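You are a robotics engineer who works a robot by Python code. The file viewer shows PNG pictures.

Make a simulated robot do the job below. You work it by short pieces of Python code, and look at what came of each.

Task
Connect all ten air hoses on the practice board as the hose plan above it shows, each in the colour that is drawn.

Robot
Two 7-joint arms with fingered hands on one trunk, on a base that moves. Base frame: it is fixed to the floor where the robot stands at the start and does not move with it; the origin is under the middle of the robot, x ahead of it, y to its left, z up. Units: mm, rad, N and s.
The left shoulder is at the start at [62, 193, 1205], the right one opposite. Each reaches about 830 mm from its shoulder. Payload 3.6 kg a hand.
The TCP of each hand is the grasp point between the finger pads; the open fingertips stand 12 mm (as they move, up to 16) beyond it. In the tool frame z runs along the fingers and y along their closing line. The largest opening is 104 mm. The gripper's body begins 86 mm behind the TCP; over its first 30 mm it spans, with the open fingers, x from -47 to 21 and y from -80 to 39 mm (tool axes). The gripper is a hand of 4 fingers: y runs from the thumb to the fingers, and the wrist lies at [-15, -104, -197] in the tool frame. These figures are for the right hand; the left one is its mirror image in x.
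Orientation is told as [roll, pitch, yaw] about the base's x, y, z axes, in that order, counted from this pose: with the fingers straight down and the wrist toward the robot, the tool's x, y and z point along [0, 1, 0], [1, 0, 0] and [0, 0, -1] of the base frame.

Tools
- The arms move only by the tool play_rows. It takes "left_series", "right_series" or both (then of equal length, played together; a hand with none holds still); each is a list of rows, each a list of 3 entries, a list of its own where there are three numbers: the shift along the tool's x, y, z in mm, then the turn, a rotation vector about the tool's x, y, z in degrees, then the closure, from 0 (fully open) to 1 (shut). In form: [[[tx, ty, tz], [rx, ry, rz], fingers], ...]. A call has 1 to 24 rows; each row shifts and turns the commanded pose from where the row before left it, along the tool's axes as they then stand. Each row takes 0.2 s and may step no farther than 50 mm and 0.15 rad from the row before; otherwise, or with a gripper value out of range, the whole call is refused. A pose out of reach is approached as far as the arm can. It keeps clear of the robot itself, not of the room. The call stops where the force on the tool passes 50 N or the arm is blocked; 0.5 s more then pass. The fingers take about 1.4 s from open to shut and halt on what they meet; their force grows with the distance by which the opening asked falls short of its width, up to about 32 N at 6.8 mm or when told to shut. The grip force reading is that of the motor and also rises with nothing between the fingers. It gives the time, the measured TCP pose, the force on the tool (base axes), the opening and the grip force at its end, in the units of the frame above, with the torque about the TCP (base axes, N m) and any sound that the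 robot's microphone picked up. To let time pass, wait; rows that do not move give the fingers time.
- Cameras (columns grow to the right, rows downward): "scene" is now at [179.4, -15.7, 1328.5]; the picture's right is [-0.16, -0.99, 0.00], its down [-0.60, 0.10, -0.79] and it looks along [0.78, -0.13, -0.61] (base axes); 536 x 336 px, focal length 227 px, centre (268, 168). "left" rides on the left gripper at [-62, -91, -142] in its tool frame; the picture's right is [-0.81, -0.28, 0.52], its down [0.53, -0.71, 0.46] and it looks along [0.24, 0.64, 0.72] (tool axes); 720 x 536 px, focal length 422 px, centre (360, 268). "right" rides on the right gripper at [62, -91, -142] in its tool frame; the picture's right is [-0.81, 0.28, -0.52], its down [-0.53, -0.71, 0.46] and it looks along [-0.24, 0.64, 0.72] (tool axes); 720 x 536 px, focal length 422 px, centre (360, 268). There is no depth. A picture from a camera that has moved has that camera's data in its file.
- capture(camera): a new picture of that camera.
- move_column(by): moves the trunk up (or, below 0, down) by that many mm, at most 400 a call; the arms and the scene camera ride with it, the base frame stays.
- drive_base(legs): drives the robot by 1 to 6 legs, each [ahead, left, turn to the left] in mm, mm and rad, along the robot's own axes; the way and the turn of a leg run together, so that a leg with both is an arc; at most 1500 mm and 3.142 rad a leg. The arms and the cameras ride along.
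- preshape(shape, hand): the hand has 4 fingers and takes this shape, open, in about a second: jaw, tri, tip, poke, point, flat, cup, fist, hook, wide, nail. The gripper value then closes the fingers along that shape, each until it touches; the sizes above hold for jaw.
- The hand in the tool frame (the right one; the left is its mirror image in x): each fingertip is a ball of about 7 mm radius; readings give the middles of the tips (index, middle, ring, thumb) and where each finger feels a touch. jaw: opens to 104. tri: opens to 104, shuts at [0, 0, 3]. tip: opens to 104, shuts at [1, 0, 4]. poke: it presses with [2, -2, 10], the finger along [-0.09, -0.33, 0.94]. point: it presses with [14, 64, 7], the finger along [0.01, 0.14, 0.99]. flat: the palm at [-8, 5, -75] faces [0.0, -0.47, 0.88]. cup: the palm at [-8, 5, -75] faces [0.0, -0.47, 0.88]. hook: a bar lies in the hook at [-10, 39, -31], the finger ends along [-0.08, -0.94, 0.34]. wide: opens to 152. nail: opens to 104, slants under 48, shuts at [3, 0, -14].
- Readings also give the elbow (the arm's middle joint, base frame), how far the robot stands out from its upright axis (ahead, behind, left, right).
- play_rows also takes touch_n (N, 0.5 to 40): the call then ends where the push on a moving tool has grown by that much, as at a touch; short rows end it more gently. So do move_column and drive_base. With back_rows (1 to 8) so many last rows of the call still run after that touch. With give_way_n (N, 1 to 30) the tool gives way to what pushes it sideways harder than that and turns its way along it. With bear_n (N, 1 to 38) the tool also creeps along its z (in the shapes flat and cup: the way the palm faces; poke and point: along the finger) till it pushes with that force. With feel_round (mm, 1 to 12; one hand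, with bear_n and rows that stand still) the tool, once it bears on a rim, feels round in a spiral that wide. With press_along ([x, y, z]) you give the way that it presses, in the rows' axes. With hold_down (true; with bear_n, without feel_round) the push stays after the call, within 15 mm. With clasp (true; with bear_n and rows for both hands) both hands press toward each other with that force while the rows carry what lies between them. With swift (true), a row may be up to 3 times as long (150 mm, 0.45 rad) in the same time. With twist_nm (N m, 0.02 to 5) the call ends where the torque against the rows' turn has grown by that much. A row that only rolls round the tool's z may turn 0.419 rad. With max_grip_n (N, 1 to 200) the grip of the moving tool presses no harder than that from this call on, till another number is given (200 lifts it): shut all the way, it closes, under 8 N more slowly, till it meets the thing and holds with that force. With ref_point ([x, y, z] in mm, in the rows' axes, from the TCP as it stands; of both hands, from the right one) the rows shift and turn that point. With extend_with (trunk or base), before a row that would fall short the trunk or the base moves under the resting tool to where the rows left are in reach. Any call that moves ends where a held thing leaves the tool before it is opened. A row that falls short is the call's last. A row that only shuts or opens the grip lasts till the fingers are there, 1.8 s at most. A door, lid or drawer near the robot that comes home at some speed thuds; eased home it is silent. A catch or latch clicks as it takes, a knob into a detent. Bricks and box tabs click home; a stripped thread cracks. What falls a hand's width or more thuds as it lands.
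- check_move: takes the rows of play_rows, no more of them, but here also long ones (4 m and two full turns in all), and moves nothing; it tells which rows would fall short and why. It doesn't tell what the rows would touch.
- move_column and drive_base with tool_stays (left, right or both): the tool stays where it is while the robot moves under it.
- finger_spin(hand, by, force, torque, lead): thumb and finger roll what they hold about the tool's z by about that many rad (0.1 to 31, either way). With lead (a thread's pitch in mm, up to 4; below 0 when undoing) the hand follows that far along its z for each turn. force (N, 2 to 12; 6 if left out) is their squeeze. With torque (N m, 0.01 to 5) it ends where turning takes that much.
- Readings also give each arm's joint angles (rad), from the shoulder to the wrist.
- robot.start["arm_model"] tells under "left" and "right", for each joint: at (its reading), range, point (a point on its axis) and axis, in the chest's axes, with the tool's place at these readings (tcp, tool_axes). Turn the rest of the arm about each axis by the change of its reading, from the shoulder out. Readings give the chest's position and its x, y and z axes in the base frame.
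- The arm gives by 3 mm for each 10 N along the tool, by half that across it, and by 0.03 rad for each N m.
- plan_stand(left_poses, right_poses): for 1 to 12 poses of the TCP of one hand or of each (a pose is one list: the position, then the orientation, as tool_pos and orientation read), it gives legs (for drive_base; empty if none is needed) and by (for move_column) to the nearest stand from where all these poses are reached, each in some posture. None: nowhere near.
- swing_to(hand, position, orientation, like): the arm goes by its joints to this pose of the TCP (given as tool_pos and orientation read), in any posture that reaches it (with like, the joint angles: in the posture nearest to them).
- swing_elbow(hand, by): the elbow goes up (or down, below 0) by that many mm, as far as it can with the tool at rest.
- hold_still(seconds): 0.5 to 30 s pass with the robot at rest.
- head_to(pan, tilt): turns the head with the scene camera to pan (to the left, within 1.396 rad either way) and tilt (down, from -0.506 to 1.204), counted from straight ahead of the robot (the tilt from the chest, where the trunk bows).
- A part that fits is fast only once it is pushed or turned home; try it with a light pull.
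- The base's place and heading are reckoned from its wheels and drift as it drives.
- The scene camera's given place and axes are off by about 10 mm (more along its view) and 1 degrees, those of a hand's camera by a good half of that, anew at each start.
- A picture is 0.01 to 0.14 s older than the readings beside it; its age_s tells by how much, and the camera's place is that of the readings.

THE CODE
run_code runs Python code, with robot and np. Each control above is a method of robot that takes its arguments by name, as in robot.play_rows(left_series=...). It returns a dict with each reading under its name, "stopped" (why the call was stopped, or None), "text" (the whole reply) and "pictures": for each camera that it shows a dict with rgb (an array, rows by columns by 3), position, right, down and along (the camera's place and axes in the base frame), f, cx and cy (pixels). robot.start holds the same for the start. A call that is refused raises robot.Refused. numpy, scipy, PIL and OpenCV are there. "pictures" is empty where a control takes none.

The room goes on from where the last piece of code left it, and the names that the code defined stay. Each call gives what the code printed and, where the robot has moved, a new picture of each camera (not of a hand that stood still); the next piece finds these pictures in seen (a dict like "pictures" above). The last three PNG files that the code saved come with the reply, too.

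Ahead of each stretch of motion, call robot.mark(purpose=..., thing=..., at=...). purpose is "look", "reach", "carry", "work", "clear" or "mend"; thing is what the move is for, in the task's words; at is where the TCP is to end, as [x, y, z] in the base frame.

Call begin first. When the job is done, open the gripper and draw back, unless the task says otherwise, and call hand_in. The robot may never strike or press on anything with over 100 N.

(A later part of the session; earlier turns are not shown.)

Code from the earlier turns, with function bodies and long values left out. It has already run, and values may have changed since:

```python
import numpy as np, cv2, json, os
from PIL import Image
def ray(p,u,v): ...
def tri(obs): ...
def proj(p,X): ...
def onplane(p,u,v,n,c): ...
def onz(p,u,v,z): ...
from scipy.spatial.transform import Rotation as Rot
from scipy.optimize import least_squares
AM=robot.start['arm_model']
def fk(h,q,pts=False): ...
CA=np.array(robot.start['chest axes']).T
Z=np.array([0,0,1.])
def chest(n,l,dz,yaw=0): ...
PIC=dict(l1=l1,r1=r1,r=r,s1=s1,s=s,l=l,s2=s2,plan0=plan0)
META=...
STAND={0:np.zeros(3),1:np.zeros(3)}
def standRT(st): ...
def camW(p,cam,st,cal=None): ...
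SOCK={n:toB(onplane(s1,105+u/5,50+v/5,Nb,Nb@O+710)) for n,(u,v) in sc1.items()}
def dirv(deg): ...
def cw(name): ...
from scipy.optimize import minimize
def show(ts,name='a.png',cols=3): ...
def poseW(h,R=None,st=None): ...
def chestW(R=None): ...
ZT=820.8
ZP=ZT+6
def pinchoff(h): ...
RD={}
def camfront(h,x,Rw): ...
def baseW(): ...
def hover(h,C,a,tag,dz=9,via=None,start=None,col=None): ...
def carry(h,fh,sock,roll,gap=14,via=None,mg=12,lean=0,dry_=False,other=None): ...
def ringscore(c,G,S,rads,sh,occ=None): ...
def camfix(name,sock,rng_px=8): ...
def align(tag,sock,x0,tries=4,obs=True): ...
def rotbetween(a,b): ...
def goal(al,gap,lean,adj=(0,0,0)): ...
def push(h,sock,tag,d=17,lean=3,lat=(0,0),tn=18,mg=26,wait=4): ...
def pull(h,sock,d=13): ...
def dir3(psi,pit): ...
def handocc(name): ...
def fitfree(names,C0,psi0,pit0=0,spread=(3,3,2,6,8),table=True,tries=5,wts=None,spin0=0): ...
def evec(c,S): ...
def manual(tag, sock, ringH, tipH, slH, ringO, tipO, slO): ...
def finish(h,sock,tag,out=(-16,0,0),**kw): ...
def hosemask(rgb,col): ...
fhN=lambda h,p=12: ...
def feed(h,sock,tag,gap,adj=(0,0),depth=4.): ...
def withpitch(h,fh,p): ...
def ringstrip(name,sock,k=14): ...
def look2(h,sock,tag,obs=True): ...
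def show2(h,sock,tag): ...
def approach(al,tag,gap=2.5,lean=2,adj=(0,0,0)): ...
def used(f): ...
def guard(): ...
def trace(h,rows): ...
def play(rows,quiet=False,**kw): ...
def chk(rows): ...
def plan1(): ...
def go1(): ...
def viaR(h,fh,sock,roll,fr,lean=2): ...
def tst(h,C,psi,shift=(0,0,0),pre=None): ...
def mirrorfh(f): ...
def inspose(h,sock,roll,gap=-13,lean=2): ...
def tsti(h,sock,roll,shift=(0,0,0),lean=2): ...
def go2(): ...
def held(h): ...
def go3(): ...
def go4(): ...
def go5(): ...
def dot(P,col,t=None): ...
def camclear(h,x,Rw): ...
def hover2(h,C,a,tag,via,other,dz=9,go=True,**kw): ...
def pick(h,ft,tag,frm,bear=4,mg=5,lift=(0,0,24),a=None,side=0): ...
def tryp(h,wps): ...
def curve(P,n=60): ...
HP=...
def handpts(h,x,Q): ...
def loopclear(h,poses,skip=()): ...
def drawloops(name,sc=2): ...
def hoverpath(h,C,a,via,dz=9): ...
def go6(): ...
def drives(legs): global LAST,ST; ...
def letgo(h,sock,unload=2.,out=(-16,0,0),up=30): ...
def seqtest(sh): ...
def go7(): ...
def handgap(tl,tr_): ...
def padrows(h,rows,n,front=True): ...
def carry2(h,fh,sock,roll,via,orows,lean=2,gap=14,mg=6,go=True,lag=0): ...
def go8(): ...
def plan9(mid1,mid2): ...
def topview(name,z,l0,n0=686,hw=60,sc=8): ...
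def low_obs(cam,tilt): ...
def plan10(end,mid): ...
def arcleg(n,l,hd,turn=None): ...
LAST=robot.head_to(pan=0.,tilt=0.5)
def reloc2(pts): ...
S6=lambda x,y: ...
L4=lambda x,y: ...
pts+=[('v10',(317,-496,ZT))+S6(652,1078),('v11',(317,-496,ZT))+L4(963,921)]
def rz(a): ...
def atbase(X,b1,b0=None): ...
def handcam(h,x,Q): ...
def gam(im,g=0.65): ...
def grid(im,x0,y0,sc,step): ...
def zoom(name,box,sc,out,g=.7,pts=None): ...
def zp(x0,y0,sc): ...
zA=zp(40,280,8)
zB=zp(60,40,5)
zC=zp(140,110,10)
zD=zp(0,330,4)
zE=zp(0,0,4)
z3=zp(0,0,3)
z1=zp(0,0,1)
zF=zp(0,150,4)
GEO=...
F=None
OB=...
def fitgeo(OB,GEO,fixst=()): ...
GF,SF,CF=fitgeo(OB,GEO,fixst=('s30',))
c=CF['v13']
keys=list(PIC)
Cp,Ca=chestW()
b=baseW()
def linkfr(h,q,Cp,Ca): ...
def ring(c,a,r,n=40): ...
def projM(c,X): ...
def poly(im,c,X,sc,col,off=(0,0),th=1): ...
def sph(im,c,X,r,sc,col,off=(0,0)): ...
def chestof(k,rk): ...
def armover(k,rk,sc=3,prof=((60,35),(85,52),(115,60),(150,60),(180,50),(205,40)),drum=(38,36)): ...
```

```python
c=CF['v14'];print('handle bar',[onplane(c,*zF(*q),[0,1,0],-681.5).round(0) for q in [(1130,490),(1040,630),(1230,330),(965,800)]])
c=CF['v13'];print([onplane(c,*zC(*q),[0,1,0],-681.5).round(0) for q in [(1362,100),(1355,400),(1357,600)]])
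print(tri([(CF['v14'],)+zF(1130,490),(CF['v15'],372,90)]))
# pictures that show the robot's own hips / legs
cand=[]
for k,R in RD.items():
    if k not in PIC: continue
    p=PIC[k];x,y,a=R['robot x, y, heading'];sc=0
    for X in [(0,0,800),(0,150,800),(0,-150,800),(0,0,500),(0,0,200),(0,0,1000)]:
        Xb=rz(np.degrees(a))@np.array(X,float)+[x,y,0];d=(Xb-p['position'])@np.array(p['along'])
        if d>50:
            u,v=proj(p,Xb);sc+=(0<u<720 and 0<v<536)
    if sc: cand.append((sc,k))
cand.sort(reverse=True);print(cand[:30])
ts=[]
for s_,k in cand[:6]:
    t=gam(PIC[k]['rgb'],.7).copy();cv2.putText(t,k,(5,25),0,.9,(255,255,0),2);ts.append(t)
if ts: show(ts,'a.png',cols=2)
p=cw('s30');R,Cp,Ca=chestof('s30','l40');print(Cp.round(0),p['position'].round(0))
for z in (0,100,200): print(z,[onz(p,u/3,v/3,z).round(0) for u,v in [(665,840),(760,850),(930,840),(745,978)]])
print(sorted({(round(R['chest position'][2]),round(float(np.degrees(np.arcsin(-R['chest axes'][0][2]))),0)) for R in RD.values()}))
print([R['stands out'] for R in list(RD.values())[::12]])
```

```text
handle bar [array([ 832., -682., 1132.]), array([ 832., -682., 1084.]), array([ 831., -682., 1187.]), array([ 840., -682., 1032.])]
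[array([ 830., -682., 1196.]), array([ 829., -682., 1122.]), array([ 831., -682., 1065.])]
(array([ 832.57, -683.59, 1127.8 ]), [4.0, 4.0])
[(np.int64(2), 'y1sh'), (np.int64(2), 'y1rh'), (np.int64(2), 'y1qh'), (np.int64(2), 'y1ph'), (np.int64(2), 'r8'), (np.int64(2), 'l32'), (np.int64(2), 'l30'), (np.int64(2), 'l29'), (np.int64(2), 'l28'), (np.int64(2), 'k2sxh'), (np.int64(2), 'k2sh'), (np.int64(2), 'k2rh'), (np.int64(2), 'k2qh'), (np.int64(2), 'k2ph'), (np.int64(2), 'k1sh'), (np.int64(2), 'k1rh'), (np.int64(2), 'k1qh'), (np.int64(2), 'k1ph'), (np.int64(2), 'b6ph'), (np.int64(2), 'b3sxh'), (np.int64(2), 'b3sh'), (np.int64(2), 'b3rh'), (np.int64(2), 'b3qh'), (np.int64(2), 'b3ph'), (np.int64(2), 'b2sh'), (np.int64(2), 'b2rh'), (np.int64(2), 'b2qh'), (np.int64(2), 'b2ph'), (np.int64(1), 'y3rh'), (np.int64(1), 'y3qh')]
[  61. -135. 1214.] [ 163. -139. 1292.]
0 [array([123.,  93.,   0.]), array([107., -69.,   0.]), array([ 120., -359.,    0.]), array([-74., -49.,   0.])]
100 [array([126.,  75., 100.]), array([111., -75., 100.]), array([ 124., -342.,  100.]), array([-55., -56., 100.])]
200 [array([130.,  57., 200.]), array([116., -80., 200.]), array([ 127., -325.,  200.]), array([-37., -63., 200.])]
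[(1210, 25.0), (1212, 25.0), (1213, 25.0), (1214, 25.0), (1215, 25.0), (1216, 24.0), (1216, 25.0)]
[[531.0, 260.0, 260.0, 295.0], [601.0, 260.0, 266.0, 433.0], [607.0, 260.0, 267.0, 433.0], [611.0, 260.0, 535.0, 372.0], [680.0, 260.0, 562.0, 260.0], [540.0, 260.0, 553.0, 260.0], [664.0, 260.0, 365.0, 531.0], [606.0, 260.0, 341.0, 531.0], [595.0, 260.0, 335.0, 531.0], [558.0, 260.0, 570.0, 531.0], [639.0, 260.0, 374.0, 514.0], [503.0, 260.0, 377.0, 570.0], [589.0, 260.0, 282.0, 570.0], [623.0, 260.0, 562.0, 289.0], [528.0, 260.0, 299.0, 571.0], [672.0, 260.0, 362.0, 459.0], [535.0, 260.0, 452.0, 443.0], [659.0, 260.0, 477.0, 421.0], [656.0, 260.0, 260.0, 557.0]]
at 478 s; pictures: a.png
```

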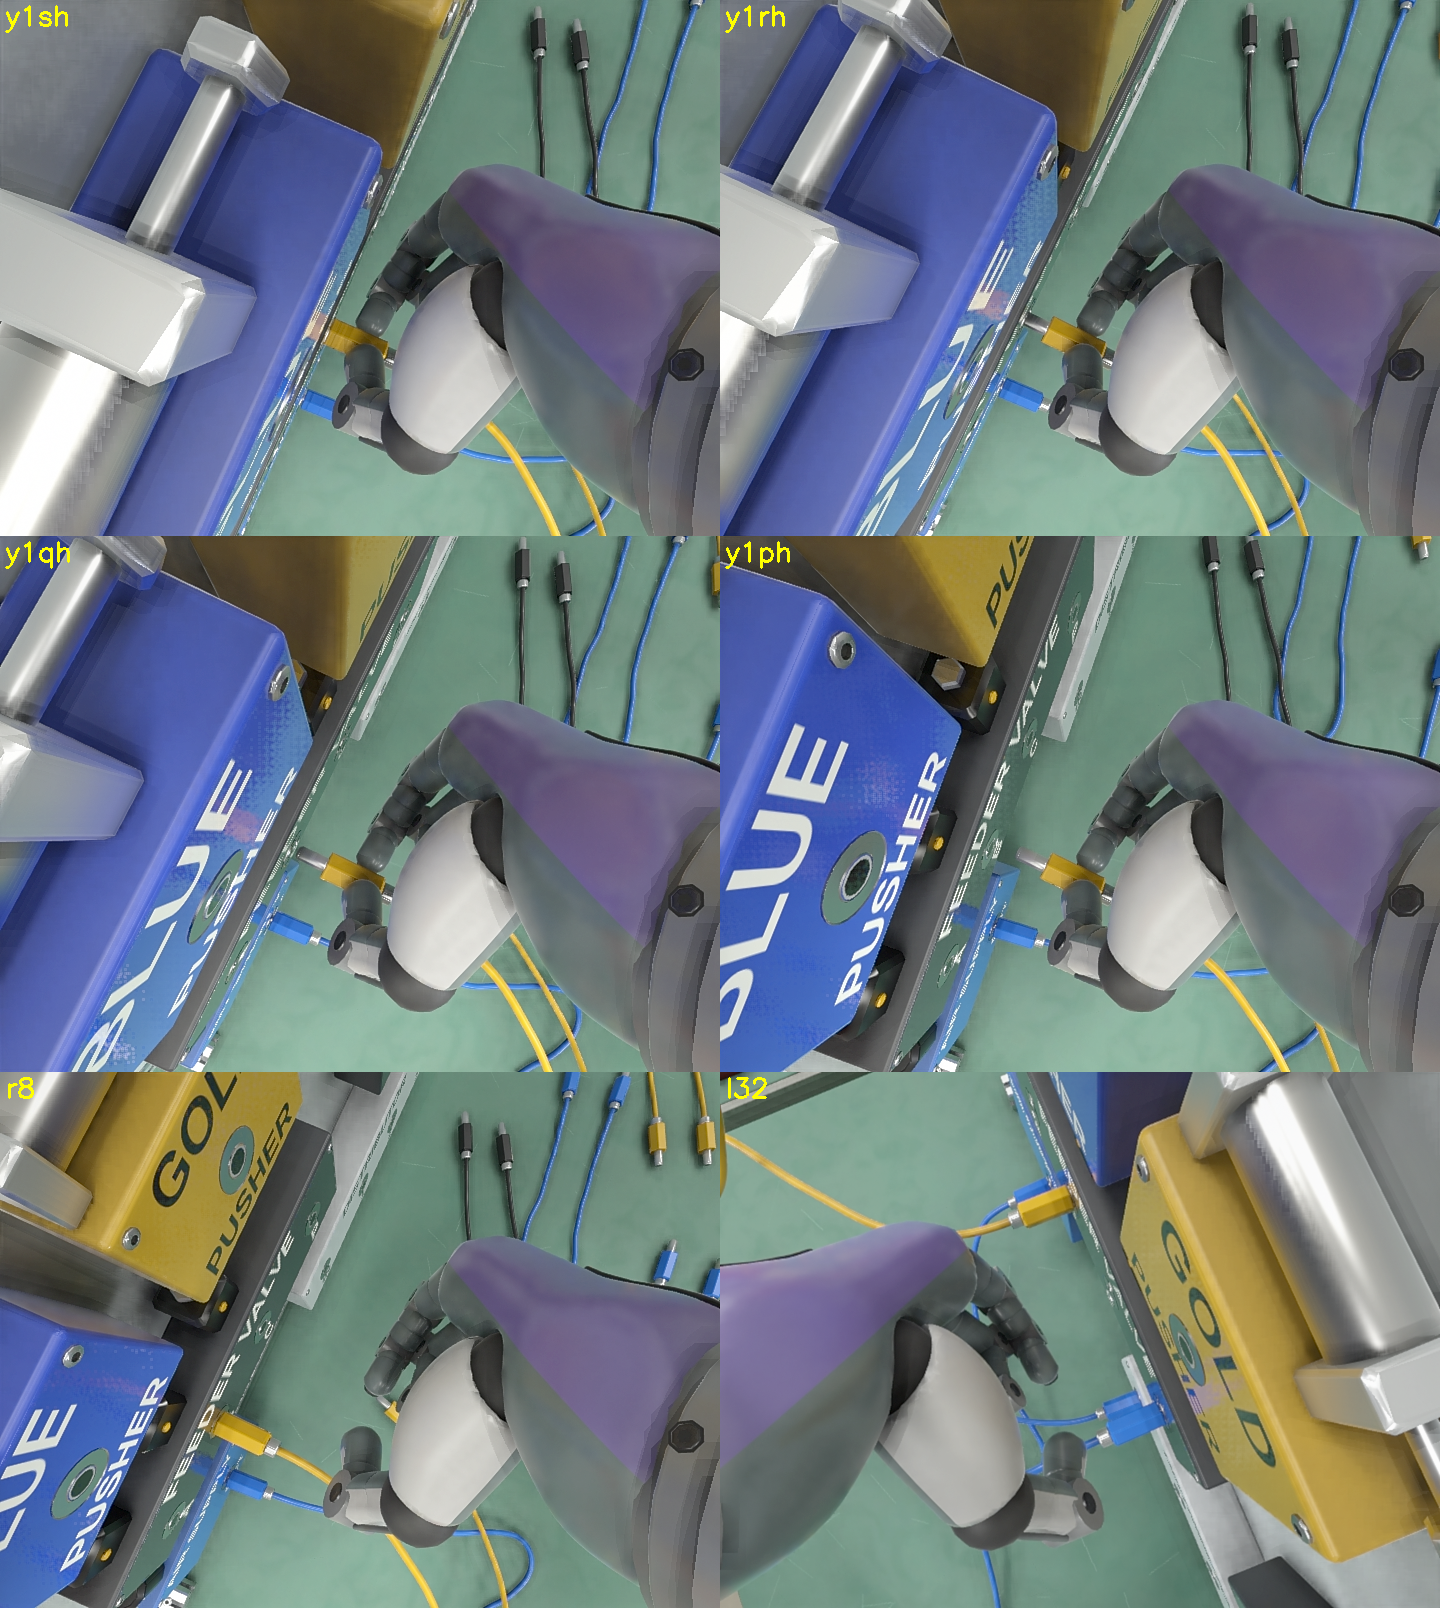

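```python
BIG=3000.
ENV={'bench':((320,-498,770),(912,1900,ZT)),'footR':((686,-430,ZT),(886,-410,841)),'footL':((686,374,ZT),(886,394,841)),'board':((715,-430,ZT),(735,394,1441)),'comp':((686,-372,850),(715,345,1165)),
 'wall':((912,-BIG,0),(BIG,BIG,BIG)),'frame':((875,-600,0),(BIG,-533,BIG)),'door':((888,-BIG,0),(BIG,-600,BIG)),'handle':((820,-693,1010),(890,-670,1275)),'lock':((881,-688,935),(890,-652,970)),
 'loopK':((470,-345,930),(686,-280,1110)),'loopY':((460,150,900),(686,380,1110)),'sill':((780,690,1095),(912,BIG,1135))}
def envarr(): return list(ENV),np.array([v[0] for v in ENV.values()],float),np.array([v[1] for v in ENV.values()],float)
EN,ELO,EHI=envarr()
def sdf(X):
    d=np.maximum(ELO[None]-X[:,None],X[:,None]-EHI[None]);return np.linalg.norm(np.maximum(d,0),axis=2)+np.minimum(d.max(2),0)
HS=np.vstack([HP[:17],[[13,-45,-135,35],[14,-62,-155,36],[15,-80,-171,36],[-67,-105,-157,22],[-35,-90,-155,12],[-40,-125,-175,10]]])
HSN=['itip','idip','ipip','mpip','rpip','mtip','rtip','ikn','rkn','back1','back2','ttip','tip_j','tmid','tmcp','thenar','palm','palm2','flange','link6','cam','camarm','cable']
ASN=['drum1','drum2','f65','f90','f120','f150','f180','f205','f235','elbow','up1','up2','up3','shoulder']
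def armsph(h,q,Cp,Ca,hs=None):
    hs=HS if hs is None else hs
    x,Q,P,A=linkfr(h,q,Cp,Ca);f=P[5]-P[4];f/=np.linalg.norm(f)
    X=[P[5]+A[5]*14,P[5]-A[5]*14]+[P[5]-f*d for d in(65,90,120,150,180,205)]+[(P[4]+P[3])/2,P[3]]+[P[2]+(P[3]-P[2])*t for t in(.66,.33,0)]+[P[1]]
    r=[37,37,43,54,60,54,44,42,52,67,62,60,58,68]
    return np.vstack([x+(hs[:,:3]*[1 if h=='left' else -1,1,1])@Q.T,X]),np.r_[hs[:,3],r],x,Q,P
def clear(h,q,Cp,Ca,det=False):
    X,r,x,Q,P=armsph(h,q,Cp,Ca);D=sdf(X)-r[:,None]
    tb=D[:17,0].copy();D[:17,0]=99
    if not det: return D,tb,x,Q,P
    nm=HSN+ASN;o=np.dstack(np.unravel_index(np.argsort(D.ravel()),D.shape))[0][:det]
    return [(nm[i],EN[j],round(float(D[i,j]))) for i,j in o]+[('table',HSN[1+int(np.argmin(np.delete(tb,[0,11])))+(np.argmin(np.delete(tb,[0,11]))>=10)],round(float(np.delete(tb,[0,11]).min()),1))]
def chestat(b,dz=0): return chest(b[0],b[1],dz,np.radians(b[2]))
print(chestat(baseW())[0].round(0),chestW()[0].round(0))
def solvegrasp(h,C,psi,bb,phimax=25,tries=40,rev=None,jm=0.2,rollmax=5,dzs=(0,0),seed=0):
    rgq=np.array(AM[h]['range']);a=dirv(psi);C=np.array([C[0],C[1],ZT+8]);r_=np.random.default_rng(seed);out=[]
    def un(z): return z[:3]*[100,100,57.3],z[3:10],z[10]*100,z[11]*10
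    def ev(z):
        b,q,dz,t=un(z);D,tb,x,Q,P=clear(h,q,*chestat(b,dz));return D,tb,x,Q,P,t
    def eq(z):
        D,tb,x,Q,P,t=ev(z);return (x+Q@pinchoff(h)-C)/100
    def ineq(z):
        D,tb,x,Q,P,t=ev(z);y=Q[:,1]
        return np.r_[(D.min(1)-t)/50,(np.delete(tb,[0,11])-1.5)/20,np.sin(np.radians(rollmax))-np.array([1,-1])*y[2],np.sin(np.radians(phimax))-np.array([1,-1])*(y@a),-Q[2,2]-.55]
    bn=[(bb[0][0]/100,bb[0][1]/100),(bb[1][0]/100,bb[1][1]/100),(bb[2][0]/57.3,bb[2][1]/57.3)]+[(lo+jm,hi-jm) for lo,hi in rgq]+[(dzs[0]/100,dzs[1]/100),(-20,6)]
    for k in range(tries):
        z=np.array([r_.uniform(*v) for v in bn]);z[11]=-5
        try: so=minimize(lambda z:-z[11]/5,z,method='SLSQP',bounds=bn,constraints=[dict(type='eq',fun=eq),dict(type='ineq',fun=ineq)],options=dict(maxiter=80,ftol=1e-4))
        except Exception as e: continue
        z=so.x
        if np.abs(eq(z)).max()<.01 and ineq(z).min()>-.01: out.append(un(z))
    out.sort(key=lambda o:-o[3]);return out
def report(h,out,n=6):
    seen_=[]
    for b,q,dz,t in out:
        if any(np.abs(q-s).max()<.35 for s in seen_): continue
        seen_.append(q);x,Q,P,A=linkfr(h,q,*chestat(b,dz))
        print('clear',round(t,1),'base',b.round(0),'dz',round(dz),'q',q.round(2),'\n   z',Q[:,2].round(2),'y',Q[:,1].round(2),'wrist',P[5].round(0),'elbow',P[3].round(0),'\n  ',clear(h,q,*chestat(b,dz),det=6))
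        if len(seen_)>=n: break
import time;t0=time.time()
oY=solvegrasp('right',(800,-172),-90,((200,600),(-1100,-760),(20,120)),tries=24);print(time.time()-t0,len(oY));report('right',oY)
```

```text
[  372. -1133.  1213.] [  369. -1135.  1213.]
17.35094404220581 14
clear 5.9 base [ 488. -773.   66.] dz 0 q [ 1.76 -0.2   2.35  0.24 -1.64 -0.95 -2.01] 
   z [ 0.22  0.27 -0.94] y [-0.9   0.42 -0.09] wrist [ 861. -249. 1015.] elbow [ 775. -509. 1111.] 
   [('drum1', 'wall', 6), ('ipip', 'board', 6), ('f235', 'board', 6), ('back1', 'board', 9), ('ikn', 'board', 9), ('f205', 'board', 11), ('table', 'idip', 2.2)]
clear 5.9 base [ 453. -845.   81.] dz 0 q [ 1.53  0.13  0.58  0.25  0.37 -0.97 -2.13] 
   z [ 0.21  0.48 -0.85] y [-0.91  0.42  0.01] wrist [ 862. -290.  992.] elbow [ 757. -543. 1087.] 
   [('ipip', 'board', 6), ('drum1', 'wall', 6), ('ikn', 'board', 9), ('back1', 'board', 9), ('f150', 'board', 11), ('f180', 'board', 11), ('table', 'tip_j', 1.6)]
clear 5.7 base [ 536. -840.  116.] dz 0 q [-0.77  2.27 -0.24  1.43 -1.31 -0.65  2.8 ] 
   z [ 0.22  0.5  -0.84] y [-0.91  0.42  0.02] wrist [ 861. -293.  990.] elbow [ 815. -417. 1248.] 
   [('ipip', 'board', 6), ('f120', 'wall', 6), ('drum2', 'wall', 6), ('f90', 'wall', 8), ('ikn', 'board', 8), ('back1', 'board', 9), ('table', 'tip_j', 1.5)]
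clear 5.6 base [ 592. -835.  120.] dz 0 q [-0.75  2.37 -0.32  1.59  2.11  0.74 -0.51] 
   z [ 0.22  0.51 -0.83] y [-0.91  0.42  0.02] wrist [ 859. -296.  989.] elbow [ 818. -388. 1260.] 
   [('ipip', 'board', 6), ('drum1', 'wall', 6), ('up1', 'board', 6), ('f120', 'wall', 7), ('back1', 'board', 8), ('ikn', 'board', 8), ('table', 'tip_j', 1.5)]
clear 4.0 base [ 293. -767.  120.] dz 0 q [-0.65  1.29  0.32  0.92  0.26  0.7   0.15] 
   z [ 0.28  0.65 -0.71] y [-0.92  0.4   0.  ] wrist [ 849. -321.  970.] elbow [ 719. -513. 1144.] 
   [('f235', 'board', 4), ('ipip', 'board', 4), ('back1', 'board', 4), ('ikn', 'board', 5), ('f150', 'board', 6), ('f180', 'board', 8), ('table', 'tip_j', 1.5)]
clear -37.3 base [ 201. -806.  120.] dz 0 q [ 0.91  0.72  1.73  0.82  0.04 -0.78  0.09] 
   z [-0.19  0.59 -0.78] y [ 0.96  0.29 -0.01] wrist [ 739. -324.  962.] elbow [ 488. -459. 1011.] 
   [('drum2', 'board', -37), ('f65', 'comp', -37), ('f90', 'loopK', -37), ('f65', 'loopK', -37), ('f120', 'loopK', -31), ('drum1', 'board', -29), ('table', 'tip_j', 1.5)]
at 478 s; pictures: none, as the robot has not moved
```

```python
t0=time.time()
for ph in (35,45,60):
    print('--- yellow phi',ph);o=solvegrasp('right',(800,-168),-90,((200,600),(-1100,-760),(20,120)),phimax=ph,tries=14,seed=ph);report('right',o,2)
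for ph in (10,25):
    print('--- K2a phi',ph);o=solvegrasp('right',(829,-343),-96,((200,600),(-1200,-760),(20,120)),phimax=ph,tries=14,seed=ph);report('right',o,2)
print(time.time()-t0)
```

```text
--- yellow phi 35
clear 5.4 base [ 540. -760.   85.] dz 0 q [ 0.83 -0.02  0.27  1.49 -2.64  1.23  1.45] 
   z [ 0.26  0.54 -0.8 ] y [-0.89  0.46  0.01] wrist [ 850. -301.  985.] elbow [ 752. -568.  928.] 
   [('ipip', 'board', 5), ('back1', 'board', 5), ('ikn', 'board', 7), ('f150', 'board', 10), ('mpip', 'board', 12), ('drum2', 'wall', 13), ('table', 'tip_j', 1.5)]
clear 3.6 base [ 401. -769.  120.] dz 0 q [ 0.53  1.68 -1.33  1.36  1.28  0.72 -0.63] 
   z [ 0.23  0.72 -0.65] y [-0.95  0.3  -0.  ] wrist [ 861. -320.  962.] elbow [ 805. -456. 1211.] 
   [('ipip', 'board', 4), ('up1', 'board', 4), ('f120', 'wall', 4), ('drum1', 'wall', 4), ('ikn', 'board', 7), ('f90', 'wall', 7), ('table', 'tip_j', 1.5)]
--- yellow phi 45
clear 14.8 base [ 334. -760.  111.] dz 0 q [ 0.23  1.47 -0.4   1.05 -0.47  0.56  1.41] 
   z [ 0.18  0.21 -0.96] y [-0.71  0.71  0.03] wrist [ 852. -268. 1007.] elbow [ 773. -502. 1158.] 
   [('drum2', 'wall', 15), ('back1', 'board', 15), ('elbow', 'board', 15), ('ipip', 'board', 15), ('ikn', 'board', 17), ('f235', 'board', 18), ('table', 'tip_j', 1.5)]
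clear 14.7 base [ 356. -760.  118.] dz 0 q [-0.8   1.36  0.61  1.17  2.66 -0.5  -1.72] 
   z [ 0.18  0.21 -0.96] y [-0.71  0.71  0.03] wrist [ 852. -268. 1007.] elbow [ 787. -501. 1166.] 
   [('drum1', 'wall', 15), ('back1', 'board', 15), ('f120', 'wall', 15), ('ipip', 'board', 15), ('f90', 'wall', 17), ('ikn', 'board', 17), ('table', 'tip_j', 1.5)]
--- yellow phi 60
clear 18.4 base [ 338. -760.  116.] dz 0 q [-0.58  1.22  0.45  1.19  2.66 -0.26 -0.32] 
   z [-0.52  0.3  -0.8 ] y [ 0.54  0.84 -0.03] wrist [ 851. -318.  968.] elbow [ 780. -546. 1132.] 
   [('drum1', 'wall', 18), ('f120', 'wall', 18), ('cam', 'board', 18), ('f90', 'wall', 20), ('back2', 'wall', 22), ('f235', 'frame', 25), ('table', 'rpip', 1.6)]
clear 2.9 base [ 431. -760.   89.] dz 0 q [-0.95  2.37  0.35  1.35 -1.62 -0.28  2.76] 
   z [ 0.31  0.47 -0.82] y [-0.86  0.51 -0.02] wrist [ 840. -295.  992.] elbow [ 841. -472. 1221.] 
   [('f120', 'wall', 3), ('elbow', 'frame', 3), ('back1', 'board', 3), ('elbow', 'wall', 4), ('ipip', 'board', 6), ('ikn', 'board', 6), ('table', 'idip', 3.1)]
--- K2a phi 10
clear -28.0 base [ 444. -787.  120.] dz 0 q [-0.69  1.87 -0.85  1.79 -1.33 -1.48  2.03] 
   z [ 0.22  0.76 -0.61] y [-0.96  0.28 -0.01] wrist [ 891. -501.  954.] elbow [ 807. -419. 1219.] 
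   [('drum2', 'wall', -28), ('up1', 'board', -19), ('f90', 'wall', -13), ('f120', 'wall', -13), ('drum1', 'frame', -12), ('f65', 'wall', -8), ('table', 'tip_j', 1.5)]
clear -33.6 base [ 362. -829.   91.] dz 0 q [ 2.04 -0.2   2.34  1.64 -1.33 -0.09  0.22] 
   z [ 0.07  0.29 -0.95] y [ 0.98 -0.18  0.02] wrist [ 712. -394.  996.] elbow [ 510. -454. 1195.] 
   [('link6', 'board', -34), ('drum2', 'board', -34), ('drum1', 'board', -34), ('cam', 'board', -29), ('drum2', 'comp', -29), ('cable', 'comp', -23), ('table', 'tip_j', 1.5)]
--- K2a phi 25
clear 11.2 base [  335. -1037.   120.] dz 0 q [ 0.82  1.09  0.26  0.23  1.7  -0.94 -2.37] 
   z [ 0.36  0.51 -0.78] y [-0.86  0.51 -0.05] wrist [ 859. -478.  988.] elbow [ 675. -678. 1088.] 
   [('cable', 'frame', 11), ('drum1', 'wall', 11), ('drum1', 'frame', 11), ('f65', 'frame', 12), ('cam', 'frame', 15), ('f90', 'frame', 16), ('table', 'idip', 1.5)]
clear -2.9 base [ 261. -768.  105.] dz 0 q [-0.67  1.01  0.72  1.33 -0.62  0.59  0.63] 
   z [ 0.37  0.57 -0.73] y [-0.86  0.51 -0.04] wrist [ 855. -489.  979.] elbow [ 729. -709. 1117.] 
   [('f90', 'frame', -3), ('f205', 'handle', -3), ('f65', 'frame', -1), ('f180', 'handle', 1), ('f120', 'frame', 2), ('drum2', 'frame', 3), ('table', 'idip', 1.5)]
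88.61289644241333
at 478 s; pictures: none, as the robot has not moved
```

```python
t0=time.time()
for ph in (10,25):
    print('--- K2b phi',ph);o=solvegrasp('right',(875,-348),-96,((200,600),(-1200,-760),(20,120)),phimax=ph,tries=12,seed=ph);report('right',o,2)
for C in [(813,242),(856,232)]:
  for ph in (15,35):
    print('--- K3',C,'phi',ph);o=solvegrasp('left',C,72,((-100,90),(300,1100),(-100,20)),phimax=ph,tries=12,seed=ph,jm=.12);report('left',o,2)
print(time.time()-t0)
```

```text
--- K2b phi 10
clear -16.8 base [  585. -1149.   120.] dz 0 q [ 1.53  0.62 -1.58  0.23  0.76 -1.03  2.65] 
   z [ 0.14  0.6  -0.78] y [ 0.97 -0.24 -0.01] wrist [ 745. -447.  962.] elbow [ 740. -711. 1080.] 
   [('ipip', 'wall', -17), ('drum1', 'board', -17), ('drum2', 'board', -14), ('mpip', 'wall', -11), ('rpip', 'wall', -7), ('cable', 'board', -6), ('table', 'rpip', 1.5)]
clear -17.7 base [ 245. -833.  118.] dz 0 q [ 1.32  0.57  1.96  1.32 -0.84 -0.75  0.35] 
   z [ 0.09  0.38 -0.92] y [ 0.96 -0.28 -0.02] wrist [ 754. -404.  992.] elbow [ 470. -434. 1039.] 
   [('f65', 'board', -18), ('ipip', 'wall', -18), ('drum2', 'board', -18), ('drum1', 'board', -18), ('f90', 'comp', -14), ('mpip', 'wall', -11), ('table', 'tip_j', 2.8)]
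--- K2b phi 25
clear -22.4 base [ 327. -943.   78.] dz 0 q [ 1.43  0.4   0.58  0.23  0.81 -0.93 -2.67] 
   z [ 0.4   0.66 -0.64] y [-0.86  0.52 -0.01] wrist [ 895. -511.  960.] elbow [ 717. -710. 1072.] 
   [('drum1', 'frame', -22), ('drum1', 'wall', -22), ('f65', 'frame', -20), ('cam', 'frame', -20), ('drum2', 'wall', -19), ('f90', 'frame', -15), ('table', 'idip', 1.5)]
clear -27.2 base [ 223. -760.  111.] dz 0 q [ 2.74  1.71  2.33  0.73 -1.84 -1.23  2.8 ] 
   z [ 0.41  0.68 -0.61] y [-0.86  0.52 -0.01] wrist [ 894. -516.  954.] elbow [ 681. -558. 1146.] 
   [('drum1', 'frame', -27), ('drum2', 'wall', -27), ('cam', 'frame', -21), ('cable', 'frame', -18), ('f65', 'frame', -17), ('drum2', 'frame', -13), ('table', 'idip', 1.5)]
--- K3 (813, 242) phi 15
clear -7.6 base [ 90. 521. -93.] dz 0 q [ 2.85  2.13 -2.45  0.83 -0.99  0.71  2.86] 
   z [-0.35 -0.46 -0.81] y [ 0.84 -0.54 -0.05] wrist [798. 395. 973.] elbow [ 556.  514. 1078.] 
   [('cam', 'board', -8), ('f90', 'board', -8), ('f65', 'board', -7), ('f120', 'board', 3), ('cable', 'board', 5), ('cam', 'comp', 12), ('table', 'rpip', 1.5)]
clear -15.9 base [ 90. 686. -85.] dz 0 q [ 1.37  0.86  2.37  0.15 -0.77 -0.75 -0.56] 
   z [-0.3  -0.54 -0.78] y [ 0.88 -0.48 -0.01] wrist [785. 403. 962.] elbow [ 547.  522. 1077.] 
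   [('cam', 'board', -16), ('f90', 'board', -16), ('f65', 'board', -13), ('cable', 'board', -6), ('f120', 'board', -3), ('f120', 'loopY', 1), ('table', 'tip_j', 1.5)]
--- K3 (813, 242) phi 35
clear -5.6 base [ 90. 503. -94.] dz 0 q [ 2.85  2.15 -2.45  0.74 -0.8   0.78  2.63] 
   z [-0.37 -0.5  -0.78] y [ 0.81 -0.58 -0.01] wrist [804. 405. 962.] elbow [ 554.  498. 1075.] 
   [('cam', 'board', -6), ('f90', 'board', -6), ('f65', 'board', -2), ('f120', 'board', 2), ('cable', 'board', 9), ('cam', 'comp', 14), ('table', 'rpip', 1.5)]
clear -19.9 base [ 63. 637. -84.] dz 0 q [ 1.32  0.91  2.34  0.15 -0.68 -0.78 -0.58] 
   z [-0.28 -0.56 -0.78] y [ 0.9  -0.44 -0.01] wrist [777. 401. 962.] elbow [ 530.  500. 1078.] 
   [('f90', 'board', -20), ('cam', 'board', -20), ('f65', 'board', -20), ('cable', 'board', -12), ('f120', 'loopY', -9), ('f90', 'loopY', -9), ('table', 'tip_j', 1.5)]
--- K3 (856, 232) phi 15
clear -36.6 base [ 90. 585. -71.] dz 0 q [ 1.49  0.72  2.45  0.15 -0.99 -0.67 -0.53] 
   z [-0.22 -0.58 -0.78] y [ 0.94 -0.35 -0.01] wrist [805. 388. 961.] elbow [ 559.  490. 1076.] 
   [('f90', 'board', -37), ('f120', 'board', -31), ('f65', 'board', -26), ('f120', 'loopY', -18), ('rpip', 'wall', -13), ('rkn', 'wall', -11), ('table', 'rpip', 1.5)]
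clear -60.0 base [ 63. 316. -98.] dz 0 q [ 2.1   2.12 -2.44  0.84 -0.86  0.41  2.85] 
   z [-0.06  0.06 -1.  ] y [ 0.9  -0.43 -0.08] wrist [ 781.  281. 1020.] elbow [ 537.  327. 1169.] 
   [('f120', 'comp', -60), ('f120', 'loopY', -60), ('f150', 'loopY', -60), ('f90', 'comp', -59), ('f90', 'board', -49), ('f65', 'board', -48), ('table', 'idip', 3.6)]
--- K3 (856, 232) phi 35
clear -14.1 base [ 90. 479. -65.] dz 0 q [ 1.23  1.18 -1.33  0.81 -0.42  0.29  2.88] 
   z [-0.2  -0.59 -0.78] y [ 0.95 -0.31 -0.01] wrist [797. 385. 962.] elbow [ 587.  520. 1108.] 
   [('f90', 'board', -14), ('rpip', 'wall', -11), ('f65', 'board', -10), ('rkn', 'wall', -9), ('mpip', 'wall', -7), ('back2', 'wall', -6), ('table', 'tip_j', 1.5)]
clear -55.6 base [ 90. 300. -88.] dz 0 q [ 2.08  2.03 -2.4   0.98  2.72 -0.46 -1.15] 
   z [ 0.03  0.05 -1.  ] y [ 0.6  -0.8  -0.02] wrist [ 802.  317. 1014.] elbow [ 567.  374. 1174.] 
   [('f90', 'board', -56), ('f120', 'board', -56), ('f120', 'comp', -55), ('f150', 'loopY', -52), ('f150', 'comp', -41), ('f90', 'comp', -36), ('table', 'tip_j', 3.3)]
111.34749031066895
at 478 s; pictures: none, as the robot has not moved
```

```python
def pinchR(yaz,th,roll=0):
    y=dirv(yaz);z=-Z;x=np.cross(y,z);Q=np.array([x,y,z]).T
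    return Rot.from_rotvec(-y*np.radians(th)).as_matrix()@Q if roll==0 else Rot.from_rotvec(-y*np.radians(th)).as_matrix()@Q@Rot.from_rotvec([np.radians(roll),0,0]).as_matrix()
HW=np.vstack([HS,[15,-104,-197,42]])
def handclear(h,x,Q,hw=None):
    hw=HW if hw is None else hw
    X=x+(hw[:,:3]*[1 if h=='left' else -1,1,1])@Q.T;D=sdf(X)-hw[:,3:];tb=np.delete(D[:17,0],[0,11]).min();D[:17,0]=99
    i,j=np.unravel_index(D.argmin(),D.shape);return D.min(),tb,((HSN+['drum'])[i],EN[j]),X[-1]
def scan(h,C,psi,phis=(-45,-35,-25,-15,0,15,25,35,45)):
    for sense in(90,-90):
        row=[]
        for ph in phis:
            best=(-999,)
            for th in range(-60,61,3):
                Q=pinchR(psi+sense+ph,th);x=np.array([C[0],C[1],ZT+8])-Q@pinchoff(h);c,tb,w,W=handclear(h,x,Q)
                if tb>0.5 and c>best[0]: best=(c,th,w,W)
            row.append((ph,round(best[0]),best[1],best[2][0]+'/'+best[2][1]))
        print('  y az',psi+sense,' '.join('%d:%d(t%d %s)'%r for r in row if r[1]>-5))
for nm,h,C,psi in [('K2a','right',(829,-343),-96),('K2b','right',(875,-348),-96),('Yb','right',(800,-168),-90),('Ya','right',(755,-165),-90),('mid','right',(825,-168),-90),('end800','right',(800,-375),-90),('end830','right',(830,-375),-90),('end850','right',(850,-375),-90),
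   ('K3a','left',(813,242),72),('K3b','left',(856,232),72),('K3a R','right',(813,242),72),('endL820','left',(820,335),85),('endL850','left',(850,335),85)]:
    print(nm);scan(h,C,psi)
```

```text
K2a
  y az -6 -45:25(t24 back1/wall) -35:21(t30 back1/wall) -25:18(t42 back1/wall) -15:7(t57 drum/board) 35:0(t-39 cam/board) 45:4(t-33 back2/wall)
  y az -186 -45:19(t24 tmid/footR) -35:19(t33 drum/wall) -25:5(t39 drum/wall) 45:5(t-39 cam/wall)
K2b
  y az -6 -45:-3(t-9 drum/board)
  y az -186 -45:3(t54 tip_j/wall)
Yb
  y az 0 -45:27(t48 tip_j/board) -35:17(t54 drum/board) 45:-2(t-39 cam/board)
  y az -180 -45:14(t15 back1/board) -35:10(t21 ipip/board) -25:6(t30 ipip/board) -15:4(t51 ipip/board) 15:-1(t-39 rpip/board)
Ya
  y az 0 
  y az -180 
mid
  y az 0 -45:24(t30 back1/wall) -35:22(t39 drum/board) -25:13(t54 drum/board) 35:6(t-39 cam/board) 45:5(t-30 cam/board)
  y az -180 -45:26(t30 drum/wall) -35:23(t42 back1/board) -25:10(t54 drum/wall) 35:3(t-39 cam/wall) 45:8(t-33 back2/board)
end800
  y az 0 -45:5(t57 ipip/footR) -35:12(t54 idip/footR)
  y az -180 -35:0(t15 tip_j/footR) -25:2(t27 cable/frame) 15:-1(t-39 rpip/board)
end830
  y az 0 -45:5(t51 ipip/footR) -35:11(t48 idip/footR) -25:17(t54 back1/wall) 35:-3(t-30 rtip/footR)
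  y az -180 35:-2(t-39 cam/wall) 45:2(t-39 ipip/footR)
end850
  y az 0 -45:3(t24 ipip/footR) -35:7(t18 ipip/wall) -25:4(t24 ipip/wall) -15:1(t42 ipip/wall) 15:-4(t-30 rpip/wall)
  y az -180 
K3a
  y az 162 -45:4(t15 back2/board) -35:1(t18 cam/wall) -25:0(t24 cam/wall) -15:3(t33 cam/wall) 35:2(t-60 cam/bench) 45:15(t-42 drum/wall)
  y az -18 -45:15(t27 back2/wall) -35:12(t33 cam/board) -25:7(t39 cam/board) 45:9(t-57 drum/board)
K3b
  y az 162 -45:15(t36 cam/wall) -35:3(t39 cam/wall)
  y az -18 35:-3(t-24 ipip/wall) 45:0(t-15 ipip/wall)
K3a R
  y az 162 -45:21(t12 cam/board) -35:25(t18 back1/board) -25:20(t24 back1/board) -15:17(t33 drum/wall) 0:3(t57 drum/wall) 45:2(t-39 cam/wall)
  y az -18 -45:25(t21 cam/wall) -35:35(t30 drum/board) -25:30(t39 drum/board) -15:20(t51 cam/footL)
endL820
  y az 175 -45:2(t30 ipip/footL) -35:6(t33 cam/wall) -25:0(t39 cam/wall) 25:-2(t-51 drum/wall) 35:2(t-33 tmid/footL) 45:1(t-21 tip_j/footL)
  y az -5 -35:-1(t30 tmid/footL) 25:-3(t-60 drum/board) 35:18(t-51 idip/footL) 45:13(t-54 idip/footL)
endL850
  y az 175 -45:2(t39 ipip/footL) 35:-4(t-51 tmid/footL) 45:0(t-36 tip_j/footL)
  y az -5 15:-3(t-60 drum/board) 25:2(t-30 drum/board) 35:5(t-21 ipip/wall) 45:9(t-18 ipip/footL)
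at 478 s; pictures: none, as the robot has not moved
```

```python
def rodr(a,th):
    a=a/np.linalg.norm(a);K=np.array([[0,-a[2],a[1]],[a[2],0,-a[0]],[-a[1],a[0],0]]);return np.eye(3)+np.sin(th)[:,None,None]*K+(1-np.cos(th))[:,None,None]*(K@K)
def sdfmin(X):
    out=np.full(len(X),1e9)
    for lo,hi in zip(ELO,EHI):
        d=np.maximum(lo-X,X-hi);out=np.minimum(out,np.sqrt((np.maximum(d,0)**2).sum(1))+np.minimum(d.max(1),0))
    return out
def baseok(b):
    # b: N x 3 (n,l,heading deg): body and foot disc against bench, legs, door
    n,l,a=b[:,0],b[:,1],np.radians(b[:,2]);ok=np.ones(len(b),bool)
    for f,s in [(45,200),(45,-200),(45,0),(-260,170),(-260,-170),(-100,215),(-100,-215)]:
        pn=n+f*np.cos(a)-s*np.sin(a);pl=l+f*np.sin(a)+s*np.cos(a);ok&=((pn<295)|(pl<-525))&(pn<800)&(pl>-1650)
    for L in [(366,-454),(870,-454),(620,-454),(371,408),(371,500)]: ok&=np.hypot(n-L[0],l-L[1])>295
    for f,s in [(150,0),(130,150),(130,-150),(59,260),(59,-260)]:
        pn=n+f*np.cos(a)-s*np.sin(a);ok&=pn<790
    return ok&(n<590)
def armsearch(h,x,Q,N=40000,dzr=(-20,20),jm=.2,minc=5,seed=0,cap_=None):
    m=AM[h];rgq=np.array(m['range']);at=np.array(m['at']);Pp=np.array(m['point']);Ax=np.array(m['axis']);Ax=Ax/np.linalg.norm(Ax,axis=1)[:,None];r_=np.random.default_rng(seed)
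    q=r_.uniform(rgq[:,0]+jm,rgq[:,1]-jm,(N,7));q[:,3]=r_.uniform(.3,rgq[3,1]-jm,N)
    Rk=np.tile(Q@np.linalg.inv(np.array(m['tool_axes']).T),(N,1,1));tk=x-Rk@np.array(m['tcp']);T={}
    for i in(6,5,4,3):
        T[i]=(Rk,tk);Ri=rodr(Ax[i],-(q[:,i]-at[i]));tk=tk+np.einsum('nij,nj->ni',Rk,Pp[i]-Ri@Pp[i]);Rk=Rk@Ri
    pt=lambda i,p:T[i][0]@p+T[i][1];T[2]=(Rk,tk)
    S=pt(2,Pp[1]);k=(S[:,2]>1205+dzr[0])&(S[:,2]<1205+dzr[1])&(S[:,0]<800)
    q=q[k];T={i:(v[0][k],v[1][k]) for i,v in T.items()};S=S[k]
    W=pt(4,Pp[5]);P4=pt(4,Pp[4]);E=pt(3,Pp[3]);P2=pt(2,Pp[2]);f=(W-P4)/np.linalg.norm(W-P4,axis=1)[:,None];A6=T[4][0]@Ax[5]
    X=[W+A6*14,W-A6*14]+[W-f*d for d in(65,90,120,150,180,205)]+[(P4+E)/2,E]+[P2+(E-P2)*t for t in(.66,.33,0)]+[S];r=[37,37,43,54,60,54,44,42,52,67,62,60,58,68]
    c=np.min([sdfmin(a)-b for a,b in zip(X,r)],0);k=np.where(c>minc)[0];k=k[np.argsort(-c[k])][:1500]
    if not len(k): return []
    hds=np.arange(-180,180,10.);kk=np.repeat(k,len(hds));hd=np.tile(hds,len(k));Ry=rodr(Z,np.radians(hd));Cm=Ry@CA
    Cp=S[kk]-Cm@Pp[1];b0=Cp-Ry@np.array([44.9,-1.3,1213.3]);b=np.c_[b0[:,:2],hd];dz=b0[:,2];ok=baseok(b);kk,Cm,b,dz=kk[ok],Cm[ok],b[ok],dz[ok]
    if not len(kk): return []
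    R3=np.transpose(Cm,(0,2,1))@T[2][0][kk];v=R3@Ax[2];out=[]
    a1,a2,a3=Ax[:3];A_=(a3-a2*(a2@a3))@a1;B_=np.cross(a2,a3)@a1;C_=v@a1-(a2@a3)*(a2@a1);ph=np.arctan2(B_,A_);ac=np.arccos(np.clip(C_/np.hypot(A_,B_),-1,1))
    wrap=lambda t,i:(t+at[i]-rgq[i].mean()+np.pi)%(2*np.pi)-np.pi+rgq[i].mean()
    for sg in(1,-1):
        t2=ph+sg*ac;R2=rodr(a2,t2);w=R2@a3;wp=w-np.outer(w@a1,a1);vp=v-np.outer(v@a1,a1);t1=np.arctan2(np.cross(wp,vp)@a1,(wp*vp).sum(1))
        Rr=np.transpose(rodr(a1,t1)@R2,(0,2,1))@R3;u=Rr@a2;t3=np.arctan2(np.cross(a2,u)@a3,u@a2)
        qq=q[kk].copy();qq[:,0]=wrap(t1,0);qq[:,1]=wrap(t2,1);qq[:,2]=wrap(t3,2)
        mg=np.minimum(qq-rgq[:,0],rgq[:,1]-qq).min(1);good=(mg>jm)&(qq[:,1]>.1)
        out+=[(b[i],qq[i],dz[i],c[kk[i]] if cap_ is None else min(cap_,c[kk[i]]),mg[i]) for i in np.where(good)[0]]
    out.sort(key=lambda o:-(o[3]+3*min(o[4],.6)));return out
def fullscan(h,C,psi,phis=(-45,-35,-25,-15,15,25,35,45),minh=10,dzr=(-20,20),N=30000,top=4,ths=range(-60,61,6)):
    res=[]
    for sense in(90,-90):
        for ph in phis:
            for th in ths:
                Q=pinchR(psi+sense+ph,th);x=np.array([C[0],C[1],ZT+8])-Q@pinchoff(h);c,tb,w,W=handclear(h,x,Q)
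                if tb>0.5 and c>minh:
                    o=armsearch(h,x,Q,N=N,dzr=dzr,minc=0)
                    if o: res.append((min(c,o[0][3]),c,o[0],(psi+sense+ph,ph,th),w))
    res.sort(key=lambda r:-r[0])
    for ph in sorted({abs(p) for p in phis}):
        for r in [r for r in res if abs(r[3][1])==ph][:top//2 or 1]:
            o=r[2];print('  |phi|',ph,'clear',round(r[0]),'hand',round(r[1]),r[4],'arm',round(o[3]),'yaz,phi,th',r[3],'base',o[0].round(0),'dz',round(o[2]),'q',o[1].round(2))
    return res
t0=time.time();RS={}
for nm,C,psi in [('K2a',(829,-343),-96),('Yb',(800,-168),-90)]:
    for h in ['left','right']:
        print(nm,h);RS[nm,h]=fullscan(h,C,psi);print('   ',round(time.time()-t0))
```

```text
K2a left
  |phi| 15 clear 13 hand 13 ('back1', 'footR') arm 30 yaz,phi,th (9, 15, -54) base [ 153. -872.  -50.] dz 11 q [-0.37  1.16  0.25  0.82  0.25 -0.7   0.82]
  |phi| 25 clear 17 hand 17 ('drum', 'board') arm 23 yaz,phi,th (19, 25, -42) base [  325. -1075.   -30.] dz -14 q [-0.44  1.45 -0.28  0.67 -2.28  0.2  -2.24]
  |phi| 25 clear 15 hand 15 ('tmcp', 'footR') arm 37 yaz,phi,th (19, 25, -48) base [  482. -1151.   -10.] dz -4 q [-0.23  1.35 -0.02  0.87  0.23 -0.33  0.84]
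  |phi| 35 clear 21 hand 21 ('tmcp', 'footR') arm 30 yaz,phi,th (29, 35, -36) base [  304. -1031.   -30.] dz 5 q [ 0.16  1.5  -0.86  0.75  1.06 -0.37  0.94]
  |phi| 35 clear 17 hand 17 ('tmcp', 'footR') arm 45 yaz,phi,th (29, 35, -42) base [  349. -1077.   -30.] dz 9 q [-0.08  1.39 -0.6   0.61 -2.18  0.34 -2.27]
  |phi| 45 clear 22 hand 22 ('back1', 'wall') arm 36 yaz,phi,th (39, 45, -30) base [  556. -1158.   -10.] dz 20 q [ 0.64  1.51 -1.54  0.74  1.15 -0.08  0.97]
  |phi| 45 clear 18 hand 18 ('back1', 'wall') arm 49 yaz,phi,th (39, 45, -36) base [ 193. -861.  -60.] dz 12 q [-0.21  1.46 -1.2   0.69 -1.12  0.39 -2.18]
    3
K2a right
  |phi| 35 clear 18 hand 18 ('drum', 'frame') arm 20 yaz,phi,th (-221, -35, 36) base [ 294. -907.  120.] dz -16 q [-0.21  1.77 -1.03  1.14  1.5   0.86 -0.08]
  |phi| 35 clear 14 hand 14 ('tmcp', 'footR') arm 20 yaz,phi,th (-221, -35, 42) base [  403. -1055.   140.] dz -19 q [-0.63  1.69 -0.85  0.99  1.91  0.86 -0.05]
  |phi| 45 clear 19 hand 19 ('tmid', 'footR') arm 26 yaz,phi,th (-231, -45, 24) base [ 257. -922.  120.] dz -1 q [-0.02  1.52 -0.81  0.66  0.64  0.75  0.75]
  |phi| 45 clear 17 hand 17 ('tmid', 'footR') arm 31 yaz,phi,th (-231, -45, 30) base [ 208. -860.  110.] dz 18 q [ 1.13  1.48 -1.97  0.73  0.8   0.71  0.46]
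    6
Yb left
  |phi| 35 clear 10 hand 17 ('drum', 'board') arm 10 yaz,phi,th (35, 35, -54) base [ 439. -831.    0.] dz -11 q [ 1.93  0.23  2.36  1.47  0.77 -0.37  2.6 ]
  |phi| 45 clear 20 hand 27 ('tip_j', 'board') arm 20 yaz,phi,th (45, 45, -48) base [ 400. -840.  -60.] dz 12 q [-0.44  1.21 -1.57  0.79  1.14 -0.07  2.17]
  |phi| 45 clear 18 hand 18 ('cam', 'bench') arm 22 yaz,phi,th (45, 45, -54) base [ 389. -843.  -60.] dz -4 q [-0.5   1.23 -1.42  0.77 -1.51  0.2  -1.62]
    7
Yb right
  |phi| 45 clear 12 hand 12 ('back1', 'board') arm 19 yaz,phi,th (-225, -45, 18) base [ 416. -768.   70.] dz 20 q [ 1.73  0.3  -1.98  0.53  2.53 -0.57 -1.5 ]
  |phi| 45 clear 9 hand 12 ('drum', 'wall') arm 9 yaz,phi,th (-225, -45, 12) base [ 496. -922.  130.] dz -3 q [ 1.71  1.34 -2.3   0.66  0.14  0.62  1.42]
    8
at 478 s; pictures: none, as the robot has not moved
```

```python
print({k:META.get(k) for k in ['s1','s','s2','plan0','s5','s6','v5']})
zoom('plan0',(0,150,220,336),7,'a.png');zoom('v10',(130,40,250,150),12,'b.png');zoom('s6',(0,0,270,230),6,'c.png')
```

```text
{'s1': ('scene', 1), 's': ('scene', 0), 's2': ('scene', 1), 'plan0': ('scene', 0), 's5': ('scene', 2), 's6': ('scene', 3), 'v5': ('scene', 12)}
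at 478 s; pictures: a.png, b.png, c.png
```

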